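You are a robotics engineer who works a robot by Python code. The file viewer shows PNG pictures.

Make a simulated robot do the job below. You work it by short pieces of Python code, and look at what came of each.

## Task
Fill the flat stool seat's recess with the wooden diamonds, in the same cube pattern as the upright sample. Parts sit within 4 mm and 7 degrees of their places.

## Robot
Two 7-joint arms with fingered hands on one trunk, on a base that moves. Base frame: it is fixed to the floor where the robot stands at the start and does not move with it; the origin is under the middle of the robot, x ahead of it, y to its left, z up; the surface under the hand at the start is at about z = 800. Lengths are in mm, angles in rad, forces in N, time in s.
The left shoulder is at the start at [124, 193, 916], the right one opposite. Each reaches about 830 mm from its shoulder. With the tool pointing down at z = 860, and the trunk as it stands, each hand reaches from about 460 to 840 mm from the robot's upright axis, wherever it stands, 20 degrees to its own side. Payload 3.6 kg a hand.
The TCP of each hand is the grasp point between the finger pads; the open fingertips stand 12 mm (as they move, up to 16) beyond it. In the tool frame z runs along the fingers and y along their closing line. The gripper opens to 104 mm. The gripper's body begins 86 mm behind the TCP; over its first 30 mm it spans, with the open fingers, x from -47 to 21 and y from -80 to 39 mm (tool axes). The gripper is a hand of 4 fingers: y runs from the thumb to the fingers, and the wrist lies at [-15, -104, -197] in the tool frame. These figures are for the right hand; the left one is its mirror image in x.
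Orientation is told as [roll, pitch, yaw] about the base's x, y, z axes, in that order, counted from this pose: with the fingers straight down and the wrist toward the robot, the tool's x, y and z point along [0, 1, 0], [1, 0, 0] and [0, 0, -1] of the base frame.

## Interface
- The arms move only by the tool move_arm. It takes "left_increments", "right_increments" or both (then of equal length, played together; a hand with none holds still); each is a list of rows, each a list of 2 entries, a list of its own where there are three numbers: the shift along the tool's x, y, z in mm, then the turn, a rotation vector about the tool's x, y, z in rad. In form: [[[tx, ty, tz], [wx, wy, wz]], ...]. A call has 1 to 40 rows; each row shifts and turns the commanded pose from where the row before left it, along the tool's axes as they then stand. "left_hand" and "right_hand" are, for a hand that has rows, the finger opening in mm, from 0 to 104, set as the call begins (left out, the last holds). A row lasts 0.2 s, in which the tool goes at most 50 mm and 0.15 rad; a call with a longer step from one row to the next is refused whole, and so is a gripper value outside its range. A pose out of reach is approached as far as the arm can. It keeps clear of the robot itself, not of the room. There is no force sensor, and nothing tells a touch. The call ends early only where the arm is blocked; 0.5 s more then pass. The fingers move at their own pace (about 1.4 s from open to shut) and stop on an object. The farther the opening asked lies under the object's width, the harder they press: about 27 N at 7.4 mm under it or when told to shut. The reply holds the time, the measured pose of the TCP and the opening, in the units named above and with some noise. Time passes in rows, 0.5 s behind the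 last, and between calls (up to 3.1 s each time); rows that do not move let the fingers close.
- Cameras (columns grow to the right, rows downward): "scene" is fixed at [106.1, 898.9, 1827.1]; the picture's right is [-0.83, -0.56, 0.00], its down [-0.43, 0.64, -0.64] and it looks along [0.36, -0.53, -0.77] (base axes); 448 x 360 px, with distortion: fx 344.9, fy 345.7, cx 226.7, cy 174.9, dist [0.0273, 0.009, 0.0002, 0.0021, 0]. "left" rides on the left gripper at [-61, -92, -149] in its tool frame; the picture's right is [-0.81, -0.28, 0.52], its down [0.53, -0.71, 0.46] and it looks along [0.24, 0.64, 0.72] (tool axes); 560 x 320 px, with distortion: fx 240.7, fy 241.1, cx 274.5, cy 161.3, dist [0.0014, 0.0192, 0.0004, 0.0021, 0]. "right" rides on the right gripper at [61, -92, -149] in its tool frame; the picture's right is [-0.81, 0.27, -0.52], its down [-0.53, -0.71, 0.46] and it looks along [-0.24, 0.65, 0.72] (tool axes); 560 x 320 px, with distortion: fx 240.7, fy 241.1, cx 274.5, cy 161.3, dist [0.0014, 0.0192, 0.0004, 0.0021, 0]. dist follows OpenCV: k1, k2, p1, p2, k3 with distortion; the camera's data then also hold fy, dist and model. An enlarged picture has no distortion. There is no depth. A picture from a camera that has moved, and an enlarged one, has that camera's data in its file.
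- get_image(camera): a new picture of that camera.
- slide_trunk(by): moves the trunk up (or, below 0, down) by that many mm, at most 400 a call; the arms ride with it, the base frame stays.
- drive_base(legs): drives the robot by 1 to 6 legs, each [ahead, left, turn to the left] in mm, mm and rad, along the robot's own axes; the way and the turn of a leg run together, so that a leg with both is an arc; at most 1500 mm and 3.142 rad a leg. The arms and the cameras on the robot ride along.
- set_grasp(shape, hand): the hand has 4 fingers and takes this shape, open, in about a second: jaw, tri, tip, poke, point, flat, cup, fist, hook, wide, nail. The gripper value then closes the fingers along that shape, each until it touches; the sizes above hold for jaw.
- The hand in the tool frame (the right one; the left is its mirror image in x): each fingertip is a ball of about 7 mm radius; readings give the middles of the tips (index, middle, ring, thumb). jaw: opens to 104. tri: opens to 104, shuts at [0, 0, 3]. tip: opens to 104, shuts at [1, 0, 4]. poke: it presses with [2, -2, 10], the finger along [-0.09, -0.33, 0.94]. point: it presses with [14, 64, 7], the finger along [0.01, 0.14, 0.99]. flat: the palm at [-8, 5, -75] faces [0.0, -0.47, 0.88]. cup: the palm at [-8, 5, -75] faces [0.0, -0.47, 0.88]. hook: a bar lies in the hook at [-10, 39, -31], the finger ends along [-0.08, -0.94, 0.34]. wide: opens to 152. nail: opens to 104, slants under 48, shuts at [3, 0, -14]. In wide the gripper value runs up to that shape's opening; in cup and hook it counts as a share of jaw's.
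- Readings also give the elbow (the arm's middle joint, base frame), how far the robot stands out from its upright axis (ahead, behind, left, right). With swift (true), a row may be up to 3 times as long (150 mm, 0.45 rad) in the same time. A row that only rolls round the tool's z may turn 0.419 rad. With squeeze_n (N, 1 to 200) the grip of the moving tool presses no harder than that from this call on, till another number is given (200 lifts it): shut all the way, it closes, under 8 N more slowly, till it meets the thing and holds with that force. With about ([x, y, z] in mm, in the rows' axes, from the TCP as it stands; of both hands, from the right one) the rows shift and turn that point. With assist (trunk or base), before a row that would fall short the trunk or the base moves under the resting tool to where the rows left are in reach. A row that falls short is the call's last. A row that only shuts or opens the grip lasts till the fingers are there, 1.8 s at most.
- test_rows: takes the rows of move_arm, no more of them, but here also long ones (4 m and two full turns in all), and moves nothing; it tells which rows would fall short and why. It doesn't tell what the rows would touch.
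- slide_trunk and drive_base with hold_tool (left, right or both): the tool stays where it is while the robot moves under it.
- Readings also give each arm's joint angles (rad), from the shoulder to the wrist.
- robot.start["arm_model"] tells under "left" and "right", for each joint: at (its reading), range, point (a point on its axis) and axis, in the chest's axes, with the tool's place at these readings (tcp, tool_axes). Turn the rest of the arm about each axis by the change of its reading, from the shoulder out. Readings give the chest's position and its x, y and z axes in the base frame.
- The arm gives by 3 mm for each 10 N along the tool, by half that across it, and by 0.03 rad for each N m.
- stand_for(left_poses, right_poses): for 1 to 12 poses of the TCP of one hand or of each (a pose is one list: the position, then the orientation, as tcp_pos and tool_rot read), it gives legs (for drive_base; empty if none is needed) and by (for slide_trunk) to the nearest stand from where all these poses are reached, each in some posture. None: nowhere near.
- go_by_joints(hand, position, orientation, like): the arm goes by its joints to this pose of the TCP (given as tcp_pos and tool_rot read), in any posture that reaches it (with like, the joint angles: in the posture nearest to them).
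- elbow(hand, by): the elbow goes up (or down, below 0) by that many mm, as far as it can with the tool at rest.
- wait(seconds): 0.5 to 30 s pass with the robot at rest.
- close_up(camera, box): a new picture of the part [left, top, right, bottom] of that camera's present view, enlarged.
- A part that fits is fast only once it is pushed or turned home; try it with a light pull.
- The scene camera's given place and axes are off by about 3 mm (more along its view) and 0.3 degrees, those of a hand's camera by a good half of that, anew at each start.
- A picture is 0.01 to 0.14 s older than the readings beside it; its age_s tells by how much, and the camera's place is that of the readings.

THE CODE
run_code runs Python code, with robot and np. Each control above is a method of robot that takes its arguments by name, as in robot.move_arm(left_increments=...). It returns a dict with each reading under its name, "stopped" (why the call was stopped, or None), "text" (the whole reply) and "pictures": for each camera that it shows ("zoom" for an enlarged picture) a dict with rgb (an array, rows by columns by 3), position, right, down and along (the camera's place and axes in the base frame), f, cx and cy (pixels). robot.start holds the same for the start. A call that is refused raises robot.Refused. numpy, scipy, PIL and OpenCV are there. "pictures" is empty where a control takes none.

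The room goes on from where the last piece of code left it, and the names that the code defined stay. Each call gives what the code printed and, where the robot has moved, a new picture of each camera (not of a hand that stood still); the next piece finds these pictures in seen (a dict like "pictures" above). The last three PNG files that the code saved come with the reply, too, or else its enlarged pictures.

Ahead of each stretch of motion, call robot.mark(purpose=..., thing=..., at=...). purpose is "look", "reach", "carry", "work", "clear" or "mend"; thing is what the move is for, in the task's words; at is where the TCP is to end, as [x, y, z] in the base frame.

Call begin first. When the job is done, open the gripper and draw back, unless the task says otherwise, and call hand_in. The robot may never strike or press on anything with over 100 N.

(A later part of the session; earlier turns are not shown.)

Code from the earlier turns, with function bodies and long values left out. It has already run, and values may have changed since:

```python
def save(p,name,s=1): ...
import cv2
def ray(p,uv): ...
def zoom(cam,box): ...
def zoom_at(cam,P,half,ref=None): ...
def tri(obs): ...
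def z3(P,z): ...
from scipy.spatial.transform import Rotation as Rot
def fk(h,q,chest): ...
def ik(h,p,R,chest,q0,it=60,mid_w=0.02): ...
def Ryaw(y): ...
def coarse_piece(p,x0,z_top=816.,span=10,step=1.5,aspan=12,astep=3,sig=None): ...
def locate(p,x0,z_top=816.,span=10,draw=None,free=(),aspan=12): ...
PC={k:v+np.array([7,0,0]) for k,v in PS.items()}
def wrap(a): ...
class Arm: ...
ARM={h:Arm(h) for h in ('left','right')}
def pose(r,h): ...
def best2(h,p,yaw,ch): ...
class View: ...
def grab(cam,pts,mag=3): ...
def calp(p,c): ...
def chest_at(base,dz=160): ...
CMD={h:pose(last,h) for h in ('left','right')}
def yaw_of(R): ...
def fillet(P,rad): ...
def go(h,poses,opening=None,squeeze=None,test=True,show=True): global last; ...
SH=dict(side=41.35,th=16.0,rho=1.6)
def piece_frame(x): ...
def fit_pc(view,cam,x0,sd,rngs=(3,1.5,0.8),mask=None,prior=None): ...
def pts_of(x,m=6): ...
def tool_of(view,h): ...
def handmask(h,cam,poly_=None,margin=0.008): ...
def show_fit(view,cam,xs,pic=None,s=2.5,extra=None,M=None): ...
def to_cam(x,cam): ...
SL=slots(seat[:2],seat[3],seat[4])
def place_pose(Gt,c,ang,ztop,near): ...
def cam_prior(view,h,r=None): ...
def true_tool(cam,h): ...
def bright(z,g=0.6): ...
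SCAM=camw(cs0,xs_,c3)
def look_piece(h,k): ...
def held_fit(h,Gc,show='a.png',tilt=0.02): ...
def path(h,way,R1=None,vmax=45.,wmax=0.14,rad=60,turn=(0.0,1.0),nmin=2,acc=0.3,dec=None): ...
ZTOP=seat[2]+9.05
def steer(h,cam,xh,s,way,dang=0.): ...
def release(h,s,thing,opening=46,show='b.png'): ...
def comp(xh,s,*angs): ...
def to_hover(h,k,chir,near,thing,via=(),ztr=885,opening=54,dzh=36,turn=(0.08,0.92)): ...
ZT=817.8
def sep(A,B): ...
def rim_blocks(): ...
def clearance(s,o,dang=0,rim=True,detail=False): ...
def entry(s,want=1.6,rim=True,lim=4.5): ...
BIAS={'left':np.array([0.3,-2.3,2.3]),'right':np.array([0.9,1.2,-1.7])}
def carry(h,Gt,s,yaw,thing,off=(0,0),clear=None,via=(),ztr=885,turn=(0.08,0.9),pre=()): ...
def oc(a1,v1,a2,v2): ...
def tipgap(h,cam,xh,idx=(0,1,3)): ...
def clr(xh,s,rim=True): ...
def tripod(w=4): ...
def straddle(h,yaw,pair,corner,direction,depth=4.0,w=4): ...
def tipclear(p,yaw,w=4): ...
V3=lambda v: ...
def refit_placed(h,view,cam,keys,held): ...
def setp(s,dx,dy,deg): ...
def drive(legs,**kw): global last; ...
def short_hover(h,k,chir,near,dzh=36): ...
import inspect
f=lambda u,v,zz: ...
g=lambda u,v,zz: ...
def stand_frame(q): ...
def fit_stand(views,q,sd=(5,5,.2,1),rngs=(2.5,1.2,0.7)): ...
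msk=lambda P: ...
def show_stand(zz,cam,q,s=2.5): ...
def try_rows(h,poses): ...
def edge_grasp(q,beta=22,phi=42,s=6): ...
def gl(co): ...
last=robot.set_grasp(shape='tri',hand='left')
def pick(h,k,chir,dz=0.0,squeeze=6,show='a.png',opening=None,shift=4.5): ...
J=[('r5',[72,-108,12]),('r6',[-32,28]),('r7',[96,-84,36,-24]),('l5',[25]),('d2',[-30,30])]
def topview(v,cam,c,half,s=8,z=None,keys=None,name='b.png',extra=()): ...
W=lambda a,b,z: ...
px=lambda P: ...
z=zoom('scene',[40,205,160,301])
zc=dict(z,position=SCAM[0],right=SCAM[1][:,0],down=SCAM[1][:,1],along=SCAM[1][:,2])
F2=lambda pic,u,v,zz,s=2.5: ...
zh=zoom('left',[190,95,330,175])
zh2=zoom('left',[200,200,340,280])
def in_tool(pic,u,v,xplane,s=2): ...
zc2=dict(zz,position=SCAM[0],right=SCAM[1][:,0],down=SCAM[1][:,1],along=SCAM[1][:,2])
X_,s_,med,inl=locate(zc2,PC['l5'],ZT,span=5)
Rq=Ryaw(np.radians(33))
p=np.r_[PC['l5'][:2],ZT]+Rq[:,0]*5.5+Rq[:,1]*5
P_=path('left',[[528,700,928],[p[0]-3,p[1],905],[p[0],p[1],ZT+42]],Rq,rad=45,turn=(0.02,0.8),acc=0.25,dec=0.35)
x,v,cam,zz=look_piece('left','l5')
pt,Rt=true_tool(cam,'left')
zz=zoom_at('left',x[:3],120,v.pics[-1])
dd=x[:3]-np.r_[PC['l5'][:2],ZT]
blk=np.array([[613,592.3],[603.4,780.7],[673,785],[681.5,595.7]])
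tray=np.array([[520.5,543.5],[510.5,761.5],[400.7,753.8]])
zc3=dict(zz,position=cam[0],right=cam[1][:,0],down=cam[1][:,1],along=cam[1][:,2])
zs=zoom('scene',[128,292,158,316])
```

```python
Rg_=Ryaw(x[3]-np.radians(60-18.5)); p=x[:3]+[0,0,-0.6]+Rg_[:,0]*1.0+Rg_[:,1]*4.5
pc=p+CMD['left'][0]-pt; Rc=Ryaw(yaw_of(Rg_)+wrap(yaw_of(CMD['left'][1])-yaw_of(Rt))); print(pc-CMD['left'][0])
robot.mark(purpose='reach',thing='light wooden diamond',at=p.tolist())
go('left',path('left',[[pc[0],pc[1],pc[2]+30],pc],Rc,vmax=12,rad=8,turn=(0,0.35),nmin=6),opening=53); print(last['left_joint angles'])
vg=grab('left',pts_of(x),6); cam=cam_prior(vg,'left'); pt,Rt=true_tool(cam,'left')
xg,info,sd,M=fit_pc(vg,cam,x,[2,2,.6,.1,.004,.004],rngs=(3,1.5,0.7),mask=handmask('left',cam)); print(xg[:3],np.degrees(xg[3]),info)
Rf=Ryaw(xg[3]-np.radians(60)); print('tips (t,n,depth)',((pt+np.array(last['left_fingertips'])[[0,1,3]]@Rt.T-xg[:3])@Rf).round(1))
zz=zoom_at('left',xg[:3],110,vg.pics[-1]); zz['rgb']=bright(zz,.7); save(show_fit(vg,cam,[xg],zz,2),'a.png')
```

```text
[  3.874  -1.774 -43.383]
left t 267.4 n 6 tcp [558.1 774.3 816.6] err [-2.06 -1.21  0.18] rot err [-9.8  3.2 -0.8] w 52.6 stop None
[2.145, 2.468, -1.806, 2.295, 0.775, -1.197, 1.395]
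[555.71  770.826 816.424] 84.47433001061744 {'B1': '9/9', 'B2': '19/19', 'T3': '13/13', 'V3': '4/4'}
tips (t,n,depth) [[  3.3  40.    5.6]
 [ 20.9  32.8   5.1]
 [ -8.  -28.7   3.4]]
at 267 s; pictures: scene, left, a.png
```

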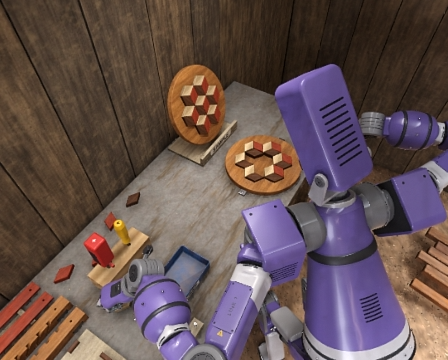

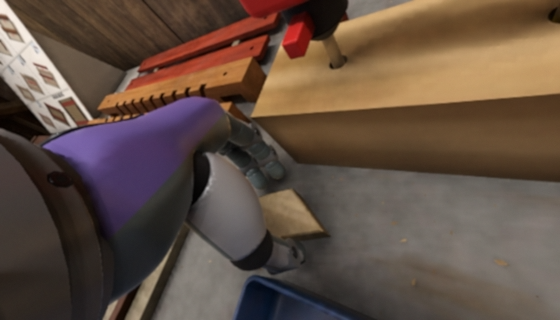

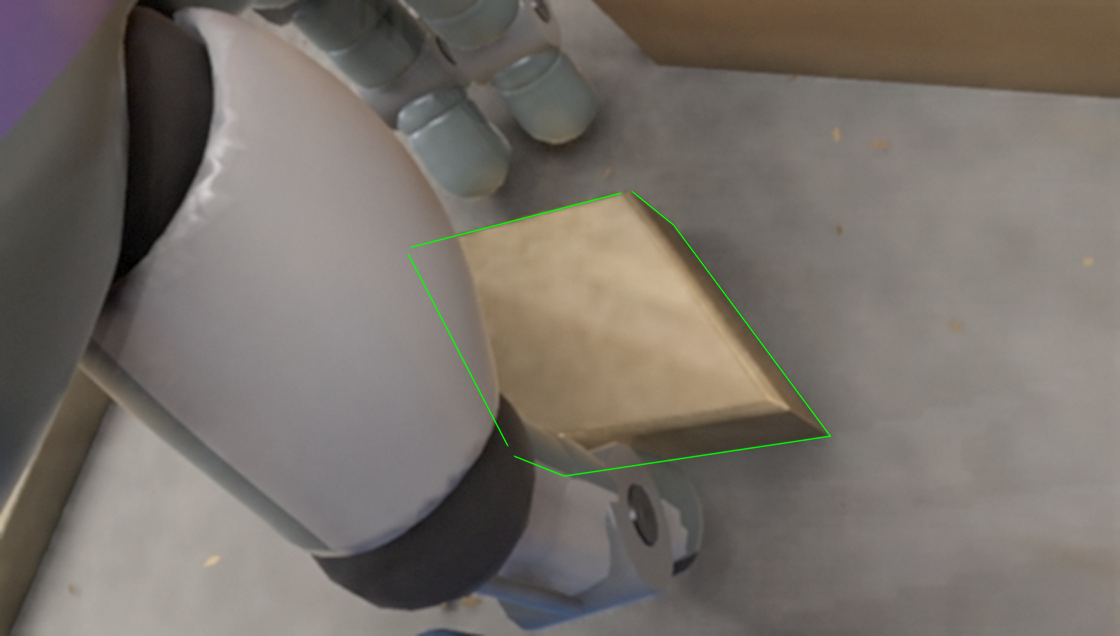

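```python
r=go('left',[CMD['left']],opening=0,squeeze=6); print(r['left_fingertips'])
vg=grab('left',pts_of(xg,14),6); cam=cam_prior(vg,'left'); pt,Rt=true_tool(cam,'left')
zz=zoom_at('left',xg[:3],80,vg.pics[-1]); pz=dict(zz,position=cam[0],right=cam[1][:,0],down=cam[1][:,1],along=cam[1][:,2])
xc,_=coarse_piece(pz,np.array([xg[0]+1,xg[1]+1,xg[3]+0.16]),xg[2],span=5,step=0.75,aspan=14,astep=1.5); x1=xg.copy(); x1[[0,1,3]]=xc
x1,info,sd,M=fit_pc(vg,cam,x1,[2,2,.6,.1,.004,.004],rngs=(2,1.2,0.7),mask=handmask('left',cam)); print(x1[:3],np.degrees(x1[3]),info)
Rf=Ryaw(x1[3]-np.radians(60)); print('skew',np.degrees(yaw_of(Rt)-yaw_of(Rf)),'tips (t,n,depth)',((pt+np.array(last['left_fingertips'])[[0,1,3]]@Rt.T-x1[:3])@Rf).round(1))
zz['rgb']=bright(zz,.7); save(show_fit(vg,cam,[x1],zz,2),'a.png')
```

```text
left t 268.7 n 1 tcp [558.1 774.4 816.8] err [-2.06 -1.11  0.38] rot err [-5.6  1.6 -3.9] w 32.5 stop None
[[-9.0, 19.5, 3.8], [9.7, 21.3, 4.4], [24.8, -7.1, -56.1], [0.5, -26.6, 3.5]]
[557.382 772.305 816.1  ] 95.93825346190857 {'B1': '11/11', 'B2': '19/19', 'T3': '11/11', 'V3': '4/4'}
skew 6.821043325073404 tips (t,n,depth) [[ -6.2  22.6   4.2]
 [ 12.6  22.2   4.9]
 [ -2.2 -24.3   3.7]]
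at 269 s; pictures: scene, left, a.png
```

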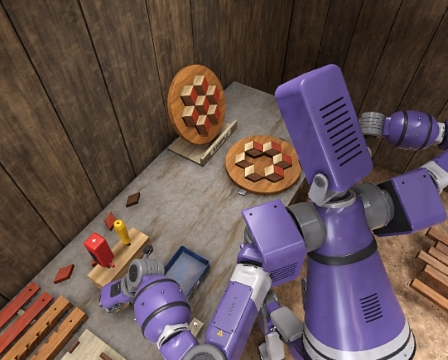

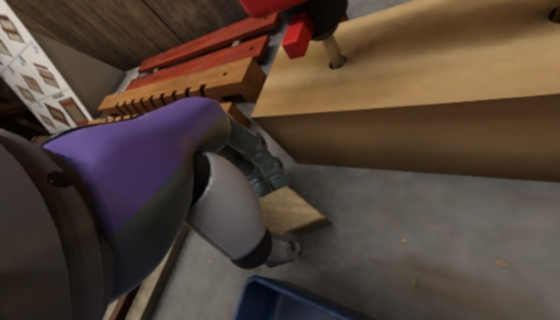

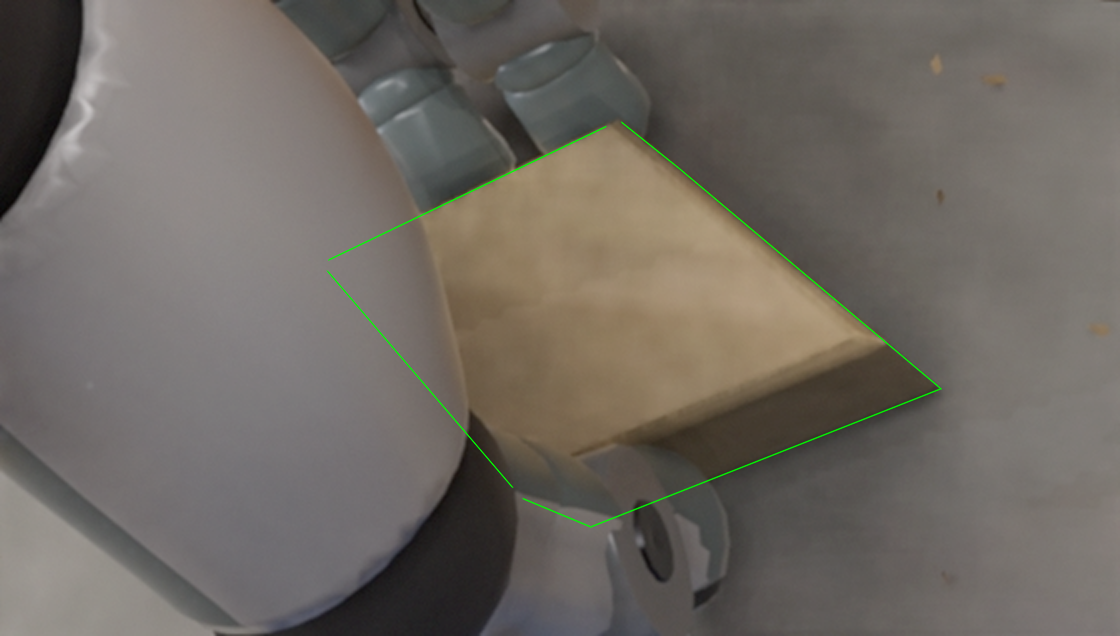

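```python
o,Rp=piece_frame(x1); GtL=(Rt.T@(o-pt),Rt.T@Rp); GcL=to_cam(x1,cam); print(GtL[0])
setp('D2',-5.3,0.9,-3.0)
e=entry('L4',2.2,rim=False,lim=10)
def carry2(h,Gt,s,yaw,thing,off,way,turn=(0.08,0.9),zt=None,ztr=885,run=True):
    zt=(ZTOP+SH['th']+4) if zt is None else zt
    p,R=place_pose(Gt,SL[s][:2]+np.array(off),SL[s][2],zt,np.radians(yaw))
    P=path(h,list(way)+[[p[0],p[1],ztr]-BIAS[h],p-BIAS[h]],R,rad=45,turn=turn,acc=0.25,dec=0.4)
    t=try_rows(h,P+[(p-BIAS[h]-[0,0,18],R)]); print(len(P),np.degrees(yaw_of(R)).round(1),t[:260])
    if run and 'every row' in t:
        robot.mark(purpose='carry',thing=thing,at=[p[0],p[1],p[2]-zt+ZTOP+8])
        r=go(h,P); print(r[h+'_fingertips'],r[h+'_joint angles'],r[h+'_elbow']); return True
BIAS['left']=np.array([-1.0,-1.0,1.8])
p0=CMD['left'][0]
ok=carry2('left',GtL,'L4',38,'light wooden diamond',e,[[p0[0]-3,p0[1]+3,888],[532,700,890]],turn=(0.15,0.9))
if ok:
    xh,vp,cam=held_fit('left',GcL); comp(xh,'L4',-30,30); clr(xh,'L4',False); print(tipgap('left',cam,xh))
```

```text
[-0.203 -2.259 -0.306]
entry [-7.    4.75] {'L3': 3.97, 'D2': 2.21}
24 39.5 left hand would fall short: row 5, 6, 7, 8, 9, 10, 11, 12, 13, 14, 15, 16, 17, 18, 19, 20, 21, 22 (row 5: joint 4 at its end (1 is at the shoulder); short by 4.0 mm and 0.0 rad; another posture of the arm reaches the last pose; with assist the robot looks for
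at 269 s; pictures: scene
```

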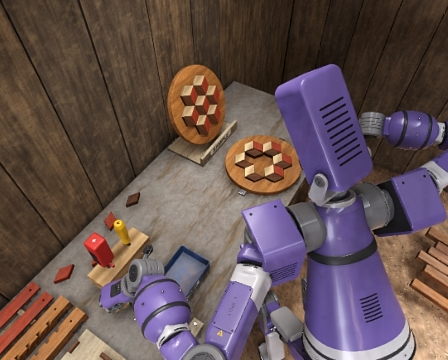

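```python
def hand_spheres(op=32):
    d=(op-32)/2; S=[]
    for x_ in (-9,9): S+=[(x_,21+d,4,7),(x_,31+d*.8,-13,8.5),(x_,42+d*.55,-34,9.5),(x_,36+d*.3,-60,10),(x_,28,-88,12)]
    S+=[(27,28,-88,12),(27,32,-52,10),(27,12,-42,9),(37,10,-100,10),(35,-20,-95,12),(35,-60,-100,12)]
    S+=[(0,-26-d,3,8),(0,-35-d*.75,-21,11.5),(0,-42-d*.4,-55,17),(3,-56,-88,24),(13,-15,-105,34),(13,-55,-115,33),(15,-65,-145,42),(15,-104,-197,52),(-61,-92,-149,22),(-35,-92,-155,18)]
    return np.array(S,float)
def box_d(P,c,half,ang,z0,z1):
    q=np.c_[(P[:,:2]-c)@Rot.from_euler('z',ang).as_matrix()[:2,:2],P[:,2]-(z0+z1)/2]; d=np.abs(q)-np.r_[half,(z1-z0)/2]
    return np.linalg.norm(np.maximum(d,0),axis=1)+np.minimum(d.max(1),0)
def cyl_d(P,c,r,z0,z1):
    d=np.c_[np.linalg.norm(P[:,:2]-c,axis=1)-r,np.abs(P[:,2]-(z0+z1)/2)-(z1-z0)/2]; return np.linalg.norm(np.maximum(d,0),axis=1)+np.minimum(d.max(1),0)
WORLD={'block':lambda P:box_d(P,[642.7,688.4],[34.6,94.5],0.048,801,871),'red':lambda P:box_d(P,[646,730],[21,21],0.048,872,1026),'trig':lambda P:box_d(P,[614,731],[14,6],0.048,880,912),
       'yellow':lambda P:cyl_d(P,[650,646],16,871,1000),'tray':lambda P:box_d(P,[463.5,650],[56,111],0.048,801,840),'wall':lambda P:878-P[:,0],
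       'stand':lambda P:box_d(P,[780,92],[96,131],0.046,801,842),'disc':lambda P:box_d(P,[775,94],[45,152],0.046,835,1140)}
def clearances(poses,op=32,piece=None,sub=4,start=None):
    S=hand_spheres(op); out={}
    if piece is not None: S=np.r_[S,[np.r_[piece[0]+piece[1]@np.array(k_),r_] for k_,r_ in [((0,0,-8),18),((18,0,-8),11),((-18,0,-8),11),((30,0,-10),6),((-30,0,-10),6)]]]
    L=[start or CMD['left']]+list(poses)
    for i,((pa,Ra),(pb,Rb)) in enumerate(zip(L[:-1],L[1:])):
        rv=Rot.from_matrix(Ra.T@Rb).as_rotvec()
        for f_ in np.arange(1,sub+1)/sub:
            P=pa+(pb-pa)*f_+S[:,:3]@(Ra@Rot.from_rotvec(rv*f_).as_matrix()).T
            for k,fn in WORLD.items():
                d=fn(P)-S[:,3]; j=d.argmin()
                if k not in out or d[j]<out[k][0]: out[k]=(round(float(d[j]),1),i,tuple(S[j,:3].round().astype(int).tolist()))
    return {k:v for k,v in out.items() if v[0]<45}
def path2(h,keys,vmax=45.,wmax=0.13,rad=45,acc=0.25,dec=0.4,nmin=3):
    """keys: (position, rotation); the turn is blended along the way"""
    p0,Rs=CMD[h]; pts=[p0]+[np.array(k[0],float) for k in keys]; Rk=[Rs]+[k[1] for k in keys]
    P=fillet(pts,rad); s=np.r_[0,np.cumsum(np.linalg.norm(np.diff(P,axis=0),axis=1))]+np.arange(len(P))*1e-9
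    ss=np.linspace(0,s[-1],600); PP=np.stack([np.interp(ss,s,P[:,k]) for k in range(3)],1)
    sk=np.array([0]+[ss[np.linalg.norm(PP-k,axis=1).argmin()] for k in pts[1:-1]]+[s[-1]])
    from scipy.spatial.transform import Slerp
    from scipy.ndimage import gaussian_filter1d as gf
    Q=Slerp(sk,Rot.from_matrix(Rk))(ss).as_quat()
    for i in range(1,len(Q)):
        if Q[i]@Q[i-1]<0: Q[i]*=-1
    sg=max(1,min(18/ss[1],40)); n_=int(4*sg); Qp=np.r_[2*Q[0]-Q[n_:0:-1],Q,2*Q[-1]-Q[-2:-n_-2:-1]]; Q=gf(Qp,sg,axis=0)[n_:-n_]; RR=Rot.from_quat(Q)
    cost=np.r_[0,np.cumsum(np.hypot(np.diff(ss)/vmax,(RR[:-1].inv()*RR[1:]).magnitude()/wmax))]
    tt=np.linspace(0,1,401); vel=np.minimum(1,np.minimum(tt/acc+0.12,(1-tt)/dec+0.04)); U=np.r_[0,np.cumsum((vel[1:]+vel[:-1])/2)]; U/=U[-1]; SLp=Slerp(ss,RR)
    for n in range(nmin,41):
        si=np.interp(np.interp(np.arange(n+1)/n,tt,U)*cost[-1],cost,ss); X=np.stack([np.interp(si,ss,PP[:,k]) for k in range(3)],1); Rn=SLp(si)
        if np.linalg.norm(np.diff(X,axis=0),axis=1).max()<=vmax and (Rn[:-1].inv()*Rn[1:]).magnitude().max()<=wmax: break
    M=Rn.as_matrix(); return [(X[i],M[i]) for i in range(1,n)]+[(pts[-1],Rk[-1])]
Y=lambda d:Ryaw(np.radians(d))
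pL,RL=place_pose(GtL,SL['L4'][:2]+e,SL['L4'][2],ZTOP+20.2,np.radians(38)); pL=pL-BIAS['left']
for ym,xm in [(60,566),(66,560)]:
    P_=path2('left',[(p0+[-3,3,85],CMD['left'][1]),([548,700,905],Y(ym-8)),([xm,600,905],Y(ym)),([615,490,900],Y(ym-6)),([595,300,885],Y(44)),([pL[0],pL[1],880],RL),(pL,RL)],dec=0.3)
    print(len(P_),clearances(P_,piece=GtL)); print(try_rows('left',P_+[(pL-[0,0,18],RL)])[:330])
```

```text
25 {'block': (8.2, 0, (-9, 36, -60)), 'red': (28.0, 5, (-9, 42, -34)), 'trig': (13.1, 5, (-9, 31, -13)), 'yellow': (27.8, 8, (-9, 42, -34)), 'tray': (8.3, 0, (0, -35, -21))}
left hand would fall short: row 7, 8, 9, 13, 14, 21, 22, 23 (row 7: joint 4 at its end (1 is at the shoulder); short by 30.0 mm and 0.052 rad; another posture of the arm reaches the last pose; with assist the robot looks for a place from which the rows are in reach)
left fingertips at the last pose, as now bent (base frame): [[5
26 {'block': (8.2, 0, (-9, 36, -60)), 'red': (30.1, 5, (-9, 42, -34)), 'trig': (15.3, 5, (-9, 31, -13)), 'yellow': (34.2, 9, (-9, 42, -34)), 'tray': (8.3, 0, (0, -35, -21))}
left hand would fall short: row 8, 9, 20, 21, 22, 23, 24 (row 8: joint 4 at its end (1 is at the shoulder); short by 40.0 mm and 0.052 rad; another posture of the arm reaches the last pose; with assist the robot looks for a place from which the rows are in reach)
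left fingertips at the last pose, as now bent (base frame): [[532.
at 269 s; pictures: scene
```

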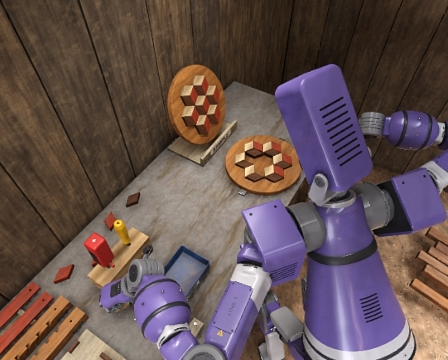

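```python
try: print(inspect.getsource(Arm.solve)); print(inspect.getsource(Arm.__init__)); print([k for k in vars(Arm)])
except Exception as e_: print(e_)
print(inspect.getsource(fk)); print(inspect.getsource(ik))
print(last['chest position'],last['chest axes'],chest_at(last['robot x, y, heading']))
print(try_rows('left',P_))
```

```text
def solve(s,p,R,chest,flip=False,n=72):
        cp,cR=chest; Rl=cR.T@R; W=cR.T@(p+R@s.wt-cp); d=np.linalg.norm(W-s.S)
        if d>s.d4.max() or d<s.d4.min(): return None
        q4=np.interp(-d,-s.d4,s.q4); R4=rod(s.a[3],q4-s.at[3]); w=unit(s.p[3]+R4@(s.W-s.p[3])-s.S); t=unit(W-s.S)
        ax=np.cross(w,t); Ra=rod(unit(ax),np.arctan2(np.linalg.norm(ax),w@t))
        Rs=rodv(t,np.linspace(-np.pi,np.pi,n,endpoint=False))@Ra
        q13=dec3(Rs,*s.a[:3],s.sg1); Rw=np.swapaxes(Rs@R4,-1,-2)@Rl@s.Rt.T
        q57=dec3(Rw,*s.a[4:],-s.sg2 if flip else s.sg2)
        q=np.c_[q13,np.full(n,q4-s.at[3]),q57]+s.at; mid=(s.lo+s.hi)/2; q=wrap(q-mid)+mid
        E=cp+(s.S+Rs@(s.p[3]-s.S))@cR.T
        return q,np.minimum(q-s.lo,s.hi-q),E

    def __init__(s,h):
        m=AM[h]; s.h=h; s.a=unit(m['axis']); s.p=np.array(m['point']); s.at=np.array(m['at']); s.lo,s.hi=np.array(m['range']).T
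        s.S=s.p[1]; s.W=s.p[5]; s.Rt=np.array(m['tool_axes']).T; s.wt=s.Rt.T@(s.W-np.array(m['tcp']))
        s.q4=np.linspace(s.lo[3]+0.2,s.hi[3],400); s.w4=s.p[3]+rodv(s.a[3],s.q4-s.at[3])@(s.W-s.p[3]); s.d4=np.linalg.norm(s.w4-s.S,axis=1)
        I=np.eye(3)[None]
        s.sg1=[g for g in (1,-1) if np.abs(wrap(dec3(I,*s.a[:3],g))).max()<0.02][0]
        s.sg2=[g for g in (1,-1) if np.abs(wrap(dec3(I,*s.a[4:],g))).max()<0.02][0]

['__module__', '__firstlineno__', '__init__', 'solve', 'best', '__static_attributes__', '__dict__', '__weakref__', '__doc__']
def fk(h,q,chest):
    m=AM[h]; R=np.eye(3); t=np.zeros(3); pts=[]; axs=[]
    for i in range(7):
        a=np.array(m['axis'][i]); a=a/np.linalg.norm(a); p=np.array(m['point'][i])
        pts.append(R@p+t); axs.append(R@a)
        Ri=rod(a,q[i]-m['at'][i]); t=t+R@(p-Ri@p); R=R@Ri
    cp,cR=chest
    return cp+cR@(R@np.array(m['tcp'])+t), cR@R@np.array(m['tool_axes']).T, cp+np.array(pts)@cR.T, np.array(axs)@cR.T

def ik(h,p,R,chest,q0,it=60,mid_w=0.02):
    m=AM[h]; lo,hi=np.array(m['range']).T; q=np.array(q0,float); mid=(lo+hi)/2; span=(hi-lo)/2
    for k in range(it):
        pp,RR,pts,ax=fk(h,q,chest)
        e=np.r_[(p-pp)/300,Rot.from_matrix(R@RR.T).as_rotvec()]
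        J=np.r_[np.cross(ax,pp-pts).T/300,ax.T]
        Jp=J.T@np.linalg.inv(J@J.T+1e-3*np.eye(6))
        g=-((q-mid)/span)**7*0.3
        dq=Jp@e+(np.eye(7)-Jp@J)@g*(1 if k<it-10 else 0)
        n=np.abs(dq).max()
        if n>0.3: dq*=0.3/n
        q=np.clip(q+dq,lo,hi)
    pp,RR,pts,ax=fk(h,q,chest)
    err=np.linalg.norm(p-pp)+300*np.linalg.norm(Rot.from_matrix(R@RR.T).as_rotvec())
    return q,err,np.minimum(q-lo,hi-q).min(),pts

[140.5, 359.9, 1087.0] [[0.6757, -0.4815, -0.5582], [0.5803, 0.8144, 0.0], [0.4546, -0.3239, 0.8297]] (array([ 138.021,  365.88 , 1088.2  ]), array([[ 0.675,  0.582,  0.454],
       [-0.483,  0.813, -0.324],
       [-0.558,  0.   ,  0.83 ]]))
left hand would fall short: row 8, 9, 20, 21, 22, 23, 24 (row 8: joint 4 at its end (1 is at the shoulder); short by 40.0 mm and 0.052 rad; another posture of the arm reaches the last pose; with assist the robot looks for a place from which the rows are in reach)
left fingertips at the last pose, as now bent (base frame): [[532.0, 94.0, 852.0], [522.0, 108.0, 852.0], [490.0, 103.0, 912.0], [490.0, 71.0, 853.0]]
at 269 s; pictures: scene
```

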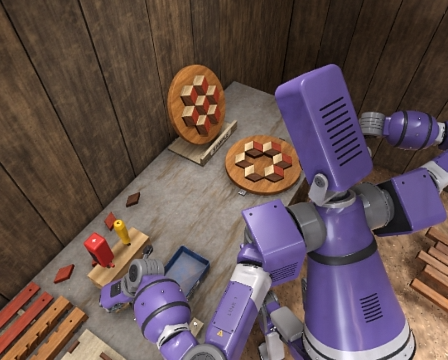

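```python
AL=ARM['left']; print('d range',AL.d4.min(),AL.d4.max(),'wt',AL.wt)
def chest_now(dz=0.,sh=(0,0)): return (np.array(last['chest position'])+[sh[0],sh[1],dz],np.array(last['chest axes']).T)
ch=chest_now(); Sw=ch[0]+ch[1]@AL.S; print('shoulder',Sw)
def margins(poses,ch):
    o=[]
    for p_,R_ in poses:
        r_=AL.solve(p_,R_,ch,False,72)
        if r_ is None: o.append(-9); continue
        m_=np.where(r_[2][:,2]<930,-1,r_[1].min(1)); o.append(round(float(m_.max()),2))
    return o
print([int(np.linalg.norm(p_+R_@AL.wt-Sw)) for p_,R_ in P_]); print(margins(P_,ch))
P2=path2('left',[(p0+[-3,3,85],CMD['left'][1]),([548,700,900],Y(43)),([560,600,895],Y(43)),([575,450,890],Y(42)),([pL[0],pL[1],880],RL),(pL,RL)],dec=0.3)
print(clearances(P2,piece=GtL))
for dz in (0,100,150,200,-160):
    ch=chest_now(dz); print('dz',dz,margins(P2,ch))
    print('   ',{k:[round(float(best2('left',[PC[k][0],PC[k][1],ZT],y,ch)),2) for y in ys] for k,ys in J})
    print('   ',{s:[round(float(best2('left',[SL[s][0],SL[s][1],ZTOP+8],y,ch)),2) for y in ys] for s,ys in [('R1',[32,-88]),('R3',[32,-88]),('R4',[32,-88]),('L4',[39]),('D4',[-28,-88])]})
```

```text
d range 241.9558756361686 602.7199961352686 wt [  14.985 -104.38  -197.246]
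shoulder [ 265.78   507.123 1075.836]
[298, 296, 294, 287, 270, 253, 240, 234, 239, 253, 274, 295, 307, 316, 329, 346, 364, 386, 409, 433, 454, 473, 488, 497, 499, 499]
[0.21, 0.2, 0.2, 0.17, 0.1, 0.04, -9, -9, -9, -0.03, -0.07, 0.02, 0.09, 0.14, 0.18, 0.22, 0.26, 0.3, 0.3, 0.31, 0.33, 0.34, 0.34, 0.31, 0.32, 0.32]
{'block': (8.2, 0, (-9, 42, -34)), 'red': (25.8, 4, (-9, 42, -34)), 'trig': (11.4, 4, (-9, 31, -13)), 'yellow': (30.4, 7, (-9, 42, -34)), 'tray': (8.2, 0, (0, -35, -21))}
dz 0 [0.21, 0.2, 0.19, 0.15, 0.04, -9, -9, -9, -9, -9, 0.01, 0.08, 0.16, 0.23, 0.22, 0.23, 0.26, 0.29, 0.34, 0.34, 0.31, 0.32, 0.32]
    {'r5': [0.41, -1.0, 0.51], 'r6': [0.82, -0.3], 'r7': [0.54, -0.3, -0.3, -0.3], 'l5': [0.24], 'd2': [0.45, 0.6]}
    {'R1': [0.41, 0.73], 'R3': [0.27, 0.43], 'R4': [0.26, 0.69], 'L4': [0.3], 'D4': [0.51, 0.55]}
dz 100 [0.34, 0.31, 0.27, 0.19, 0.08, -9, -9, -9, -9, 0.0, 0.06, 0.13, 0.18, 0.16, 0.14, 0.15, 0.18, 0.21, 0.25, 0.29, 0.32, 0.32, 0.32]
    {'r5': [0.59, -1.0, 0.5], 'r6': [0.59, -0.3], 'r7': [0.56, -0.3, -0.3, -0.3], 'l5': [0.37], 'd2': [0.66, 0.77]}
    {'R1': [0.41, 0.82], 'R3': [0.22, 0.53], 'R4': [0.25, 0.78], 'L4': [0.3], 'D4': [0.58, 0.65]}
dz 150 [0.44, 0.41, 0.35, 0.26, 0.15, 0.08, 0.04, 0.02, 0.04, 0.08, 0.14, 0.21, 0.18, 0.16, 0.14, 0.15, 0.18, 0.22, 0.25, 0.29, 0.32, 0.31, 0.31]
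    {'r5': [0.65, -1.0, 0.49], 'r6': [-1.0, -0.3], 'r7': [0.57, -0.3, -0.3, -0.3], 'l5': [0.48], 'd2': [1.11, 0.82]}
    {'R1': [0.4, 0.91], 'R3': [0.22, 0.62], 'R4': [0.25, 0.86], 'L4': [0.29], 'D4': [0.59, 0.74]}
dz 200 [0.57, 0.53, 0.46, 0.36, 0.25, 0.18, 0.14, 0.14, 0.15, 0.19, 0.25, 0.25, 0.21, 0.19, 0.18, 0.19, 0.2, 0.23, 0.27, 0.31, 0.31, 0.3, 0.3]
    {'r5': [0.77, -1.0, 0.51], 'r6': [-1.0, -0.3], 'r7': [0.6, -1.0, -0.3, -0.3], 'l5': [0.61], 'd2': [1.22, 0.93]}
    {'R1': [0.39, 0.95], 'R3': [0.28, 0.74], 'R4': [0.24, 0.82], 'L4': [0.28], 'D4': [0.62, 0.86]}
dz -160 [0.27, 0.29, 0.33, 0.34, 0.26, 0.18, 0.14, 0.12, -0.04, -0.23, -0.23, -0.13, -0.06, -0.02, -0.01, 0.04, 0.05, 0.09, 0.09, 0.1, 0.13, 0.15, 0.16]
    {'r5': [0.35, -1.0, 0.42], 'r6': [-0.12, -0.3], 'r7': [0.53, -0.3, -0.3, -0.3], 'l5': [0.28], 'd2': [0.36, 0.27]}
    {'R1': [0.2, 0.72], 'R3': [0.12, 0.51], 'R4': [0.18, 0.72], 'L4': [0.18], 'D4': [0.34, 0.63]}
at 269 s; pictures: none, as the robot has not moved
```

```python
P2=path2('left',[(p0+[0,0,56],CMD['left'][1]),([557,700,872],Y(48)),([566,610,870],Y(52)),([610,480,870],Y(48)),([585,280,870],Y(42)),([pL[0],pL[1],872],RL),(pL,RL)],dec=0.3,rad=35)
print(len(P2),clearances(P2,piece=GtL))
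for dz in (110,125,140):
    ch=chest_now(dz); print('dz',dz,margins(P2,ch),'r6',best2('left',[PC['r6'][0]-2.4,PC['r6'][1]-3.8,ZT],-31.7,ch),np.linalg.norm(np.r_[PC['r6'][:2]-[2.4,3.8],ZT]+Y(-31.7)@AL.wt-Sw-[0,0,dz]))
```

```text
23 {'block': (5.9, 7, (-9, 31, -13)), 'red': (20.4, 4, (-9, 42, -34)), 'trig': (-3.2, 4, (-9, 42, -34)), 'yellow': (23.4, 7, (-9, 42, -34)), 'tray': (8.3, 0, (0, -35, -21))}
dz 110 [0.36, 0.33, 0.27, 0.18, 0.11, 0.06, 0.05, 0.08, 0.13, 0.2, 0.26, 0.27, 0.26, 0.23, 0.23, 0.23, 0.23, 0.24, 0.26, 0.29, 0.31, 0.32, 0.32] r6 0.6178627719942706 587.0948286869998
dz 125 [0.39, 0.35, 0.29, 0.21, 0.14, 0.09, 0.08, 0.1, 0.16, 0.23, 0.28, 0.27, 0.25, 0.23, 0.23, 0.23, 0.23, 0.24, 0.26, 0.29, 0.31, 0.32, 0.32] r6 0.5459966933459259 591.6325167458408
dz 140 [0.42, 0.38, 0.32, 0.24, 0.17, 0.12, 0.11, 0.13, 0.19, 0.25, 0.31, 0.27, 0.26, 0.23, 0.23, 0.23, 0.23, 0.24, 0.26, 0.29, 0.31, 0.31, 0.31] r6 0.44978614270714856 596.5129771187025
at 269 s; pictures: none, as the robot has not moved
```

```python
zt1=zoom('left',[240,0,380,80]); save(bright(zt1,.7),'a.png',2)
save(bright(z,.75),'s.png',2.5)
```

```text
at 269 s; pictures: a.png, s.png
```

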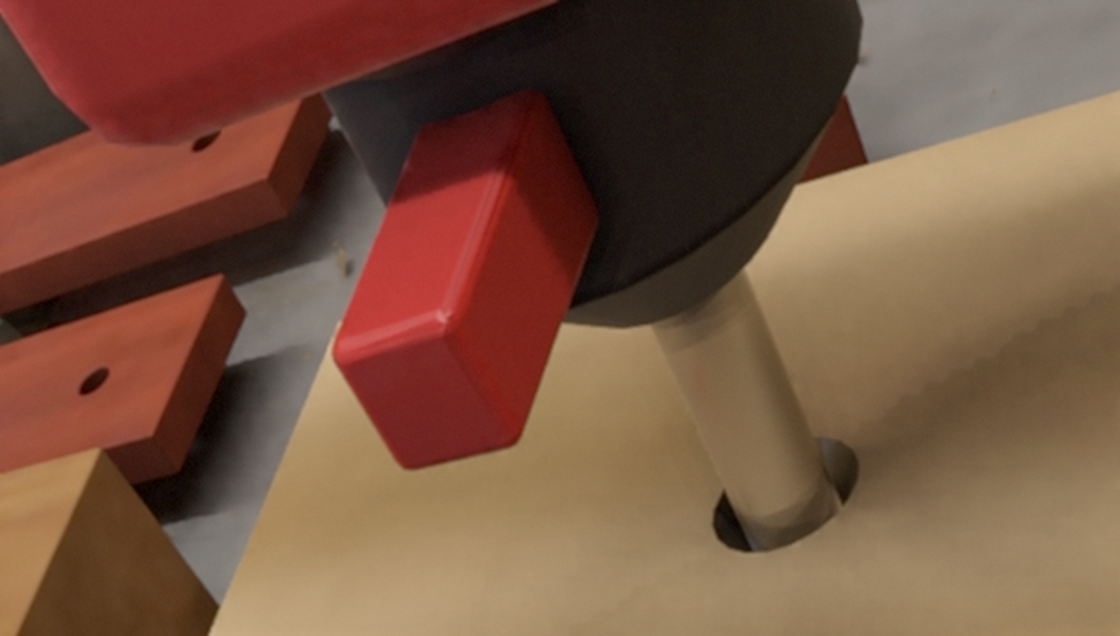

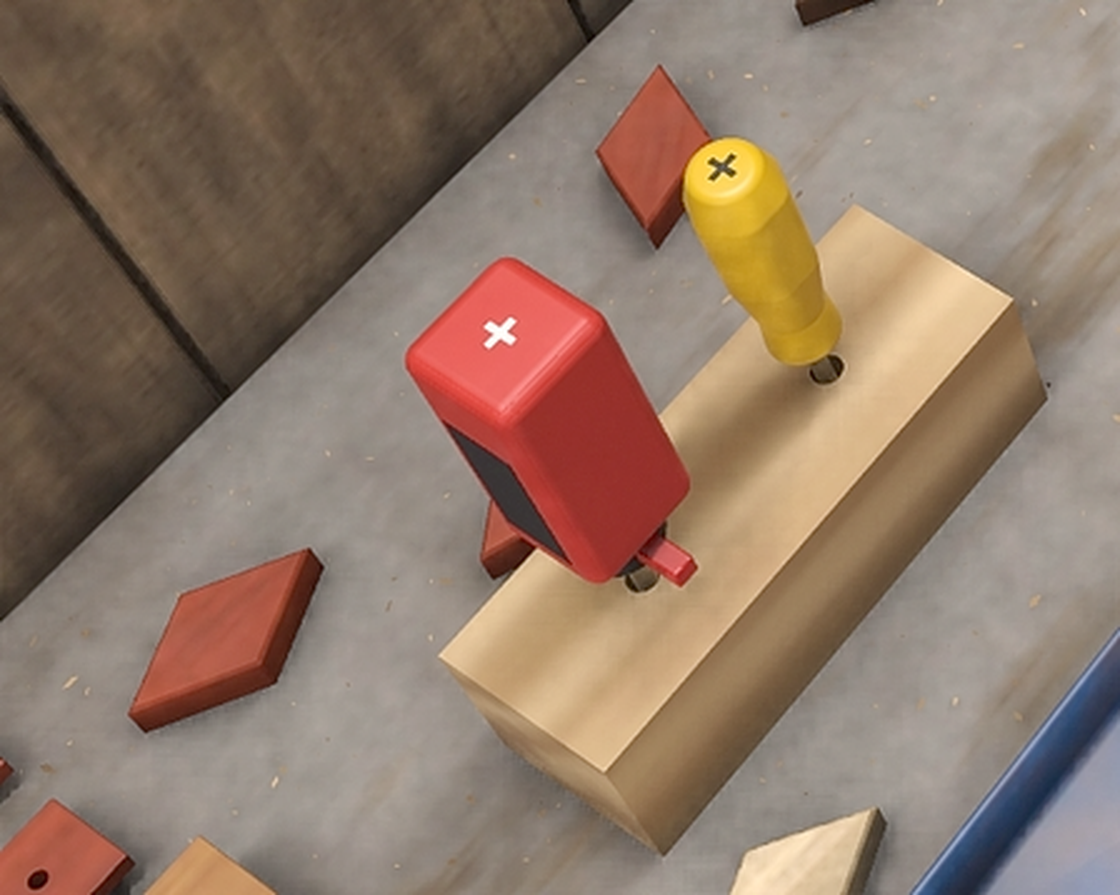

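```python
ph=dict(zt1,position=cam[0]-dd,right=cam[1][:,0],down=cam[1][:,1],along=cam[1][:,2]); U2=lambda u,v,s:((u+.5)/s-.5,(v+.5)/s-.5)
print('trigger end top corners',tri([(ph,U2(445,320,2)),(zc,U2(690,556,2.5))]),tri([(ph,U2(338,352,2)),(zc,U2(674,574,2.5))]),'bottom',tri([(ph,U2(517,440,2)),(zc,U2(697,569,2.5))]))
print('red hole',F2(zc,641,578,870.5),F2(ph,786,495,870.5,2),'yellow hole',F2(zc,826,369,870.5))
print('red body low corner',tri([(ph,U2(135,135,2)),(zc,U2(598,578,2.5))]))
for zt_ in (1015,1020,1025,1030): print(zt_,'red top',F2(zc,500,333,zt_)[:2],[F2(zc,u,v,zt_)[:2] for u,v in [(402,355),(508,253),(612,320),(508,424)]])
for zt_ in (985,990,995,1000): print(zt_,'yellow top',F2(zc,721,167,zt_)[:2])
print('r7 tip',F2(zc,481,558,ZT),F2(zc,493,579,801.6),F2(zc,493,502,ZT),'other tip',F2(ph,846,96,ZT,2),F2(ph,866,160,806,2))
```

```text
trigger end top corners (array([609.503, 726.477, 913.081]), [np.float64(0.7141312723454145), np.float64(0.7141312723453885)]) (array([609.275, 733.221, 912.933]), [np.float64(0.7035841226372774), np.float64(0.7035841226371763)]) bottom (array([609.54 , 726.469, 904.784]), [np.float64(0.4100915782010669), np.float64(0.4100915782012371)])
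red hole [641.1 731.8 870.5] [640.  731.4 870.5] yellow hole [645.5 646.2 870.5]
red body low corner (array([622.566, 748.488, 920.292]), [np.float64(1.0467926926086988), np.float64(1.0467926926087316)])
1015 red top [647.1 728.5] [array([664.3, 748.7]), array([664.9, 709.5]), array([624.2, 707.8]), array([623.6, 746.5])]
1020 red top [643.7 729.5] [array([660.9, 749.6]), array([661.5, 710.7]), array([621., 709.]), array([620.4, 747.5])]
1025 red top [640.4 730.6] [array([657.4, 750.6]), array([658. , 711.9]), array([617.8, 710.2]), array([617.2, 748.4])]
1030 red top [637.  731.7] [array([653.9, 751.5]), array([654.5, 713.1]), array([614.6, 711.4]), array([614. , 749.4])]
985 yellow top [655.4 645.6]
990 yellow top [652.1 647.1]
995 yellow top [648.9 648.6]
1000 yellow top [645.6 650.2]
r7 tip [719.9 747.5 817.8] [720.6 747.9 801.6] [732.1 731.5 817.8] other tip [768.1 776.9 817.8] [771.9 778.7 806. ]
at 269 s; pictures: none, as the robot has not moved
```

```python
WORLD['trig']=lambda P:box_d(P,[619,730],[11,5],0.048,903,915); WORLD['red']=lambda P:box_d(P,[641,730],[21,21],0.03,885,1026); WORLD['yellow']=lambda P:cyl_d(P,[646.5,647.5],16,871,1001)
PC['r7']=np.array([724.5,712,np.radians(-82.7)])
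print(clearances([(p0+[0,0,125],CMD['left'][1])],piece=GtL,sub=30))
def trunk(by,**kw):
    global last
    b={h:pose(last,h)[0] for h in CMD}; r=robot.slide_trunk(by=by,**kw); last=r
    for h in CMD:
        pm,Rm=pose(r,h); d=pm-b[h]; CMD[h]=(CMD[h][0]+[0,0,by if abs(d[2]-by)<4 else d[2]],CMD[h][1]); print(h,pm,'moved',d.round(1),'err',(pm-CMD[h][0]).round(1),(Rot.from_matrix(Rm@CMD[h][1].T).as_rotvec()*1000).round(1),r[h+'_width'])
    print(r['stopped'],r['time_s'],r['chest position'],r['chest axes'],r['trunk travel left (down, up)'],r['left_joint angles'],r['left_elbow']); return r
robot.mark(purpose='carry',thing='light wooden diamond',at=[pL[0],pL[1],ZTOP+3])
trunk(125)
p0=CMD['left'][0]
P2=path2('left',[([551,700,915],Y(46)),([564,610,895],Y(50)),([605,480,880],Y(47)),([585,280,875],Y(42)),([pL[0],pL[1],875],RL),(pL,RL)],dec=0.3,rad=35)
print(len(P2),clearances(P2,piece=GtL),margins(P2,chest_now())); print(try_rows('left',P2+[(pL-[0,0,18],RL)]))
```

```text
{'block': (8.1, 0, (-9, 42, -34)), 'red': (37.8, 0, (-9, 28, -88)), 'trig': (40.9, 0, (-15, -13, 8)), 'tray': (8.4, 0, (0, -35, -21))}
left [557.6 775.1 941.4] moved [ -0.5   0.7 124.6] err [-2.6 -0.4 -0. ] [-4.1  3.  -3.9] 0.2
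right [ 254.8  -88.6 1027.4] moved [ -0.9   0.8 124.2] err [ 0.6  1.8 -2.6] [4.8 1.6 0.3] 0.0
None 270.8 [120.9, 374.3, 1210.3] [[0.7373, -0.5253, -0.4248], [0.5803, 0.8144, 0.0], [0.3459, -0.2466, 0.9053]] [-432.0, 104.0] [1.403, 2.325, -1.616, 2.278, 0.764, -0.922, 1.813] [260.3, 815.1, 1309.4]
22 {'block': (17.6, 6, (-9, 21, 4)), 'red': (19.3, 2, (-9, 42, -34)), 'trig': (22.6, 3, (-9, 31, -13)), 'yellow': (22.4, 6, (-9, 42, -34))} [0.21, 0.18, 0.13, 0.08, 0.06, 0.07, 0.11, 0.18, 0.26, 0.33, 0.3, 0.3, 0.28, 0.28, 0.28, 0.29, 0.31, 0.34, 0.35, 0.31, 0.31, 0.3]
every row is in reach
left fingertips at the last pose, as now bent (base frame): [[519.0, 82.0, 834.0], [508.0, 96.0, 834.0], [490.0, 102.0, 894.0], [506.0, 83.0, 835.0]]
at 271 s; pictures: scene, right, left
```

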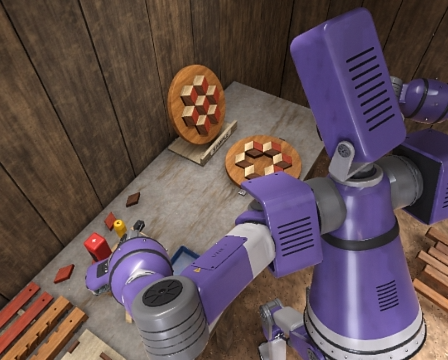

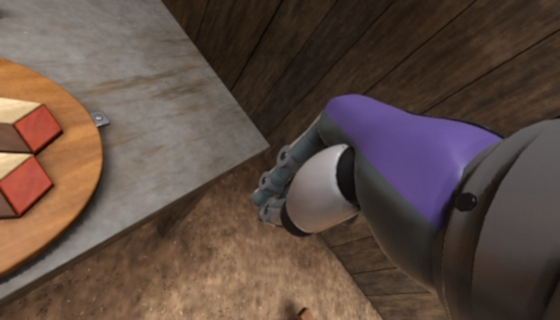

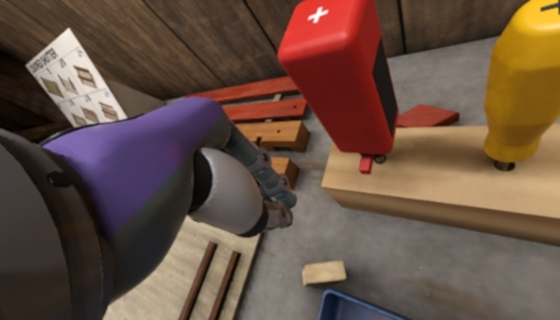

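```python
pl=robot.get_image(camera='left')['pictures']['left']
zq=zoom('left',[278,245,371.3,298.3]); save(bright(zq,.75),'a.png',2)
zr=zoom('left',[380,90,473.3,143.3]); save(bright(zr,.75),'b.png',2)
print(last['text'])
```

```text
time_s: 270.8
left_tcp_pos: [557.6, 775.1, 941.4]
left_tool_rot: [-0.001, 0.005, 0.745]
left_width: 0.2
left_shape: tri
left_fingertips: [[-8.3, 4.1, 2.9], [8.8, 3.5, 5.0], [24.8, -7.1, -56.1], [1.0, -6.6, 4.3]]
left_joint angles: [1.403, 2.325, -1.616, 2.278, 0.764, -0.922, 1.813]
left_elbow: [260.3, 815.1, 1309.4]
right_tcp_pos: [254.8, -88.6, 1027.4]
right_tool_rot: [0.001, 0.005, -1.055]
right_width: 0.0
right_shape: tri
right_fingertips: [[8.8, 3.1, 4.5], [-9.1, 2.7, 3.9], [-25.9, -5.0, -66.3], [-0.1, -4.8, 1.1]]
right_joint angles: [1.627, 1.382, -1.065, 2.4, -2.157, 1.604, -1.758]
right_elbow: [-84.3, -87.6, 1184.0]
trunk travel left (down, up): [-432.0, 104.0]
robot x, y, heading: [81.6, 404.4, -0.621]
stands out: [466.0, 260.0, 628.0, 563.0]
chest position: [120.9, 374.3, 1210.3]
chest axes: [[0.7373, -0.5253, -0.4248], [0.5803, 0.8144, 0.0], [0.3459, -0.2466, 0.9053]]
at 271 s; pictures: a.png, b.png
```

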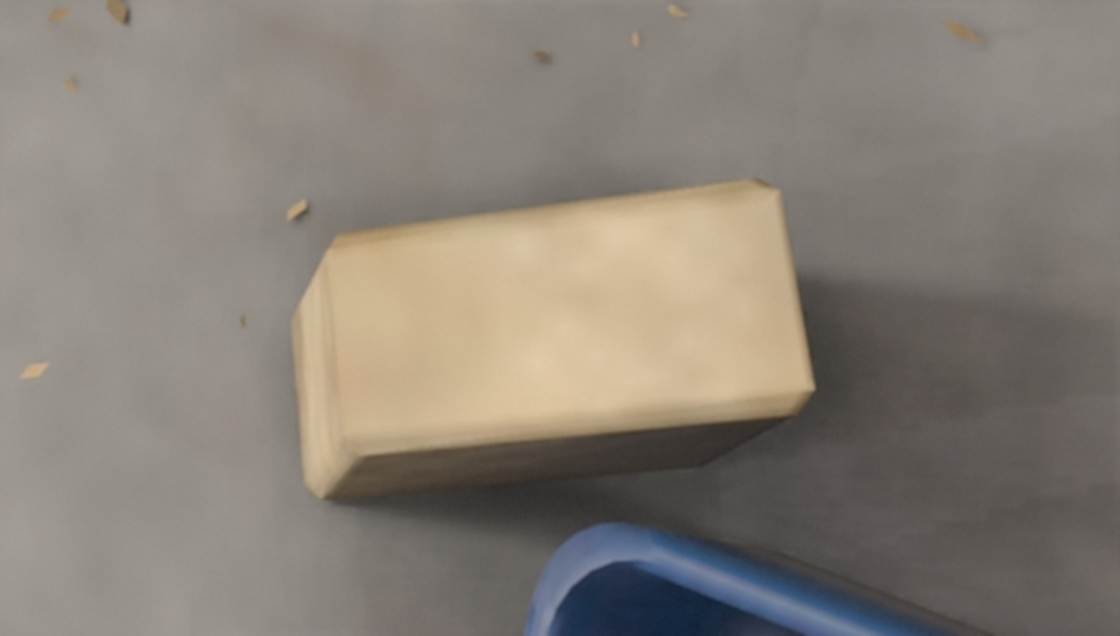

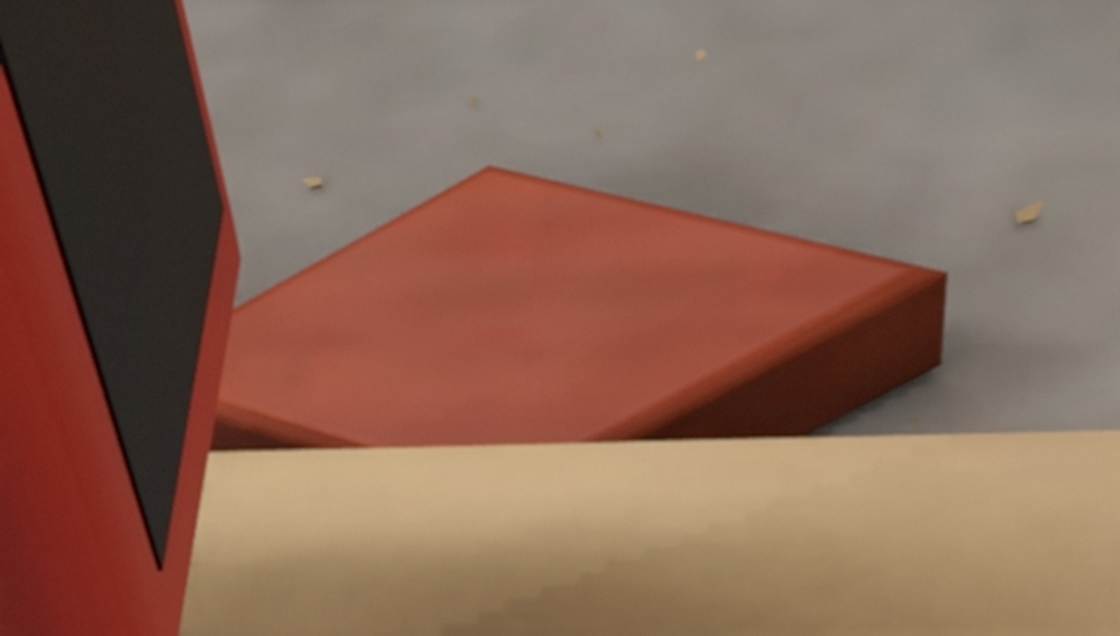

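```python
za=zoom('left',[296,256,326,290]); zb=zoom('left',[324,254,354,288]); print(za['rgb'].shape)
def st(z_,s=3):
    im=z_['rgb'].astype(float); lo,hi=np.percentile(im,1),np.percentile(im,99.8); return cv2.resize(np.clip((im-lo)/(hi-lo)*255,0,255).astype(np.uint8),None,fx=s,fy=s,interpolation=cv2.INTER_CUBIC)
save(np.vstack([st(za,2),st(zb,2)]),'a.png')
vq=View([zq,pl]); cam=cam_prior(vq,'left'); pq=dict(zq,position=cam[0]-dd,right=cam[1][:,0],down=cam[1][:,1],along=cam[1][:,2])
print('top',[F2(pq,u,v,837.65,2) for u,v in [(325,250),(780,190),(815,388),(340,435)]],'bottom',[F2(pq,u,v,801.6,2) for u,v in [(292,320),(303,480),(326,499),(703,464)]],'tray',F2(pq,612,522,840,2),F2(pq,555,548,840,2),cam[0])
```

```text
(318, 560, 3)
top [array([523.6, 789.4, 837.6]), array([541.6, 752.1, 837.6]), array([528.2, 745.6, 837.6]), array([510.2, 783.1, 837.6])] bottom [array([515. , 807.7, 801.6]), array([501.9, 801.7, 801.6]), array([501.2, 798.9, 801.6]), array([517.8, 764.5, 801.6])] tray [513.  757.8 840. ] [509.4 761.7 840. ] [ 533.129  669.672 1090.069]
at 271 s; pictures: a.png
```

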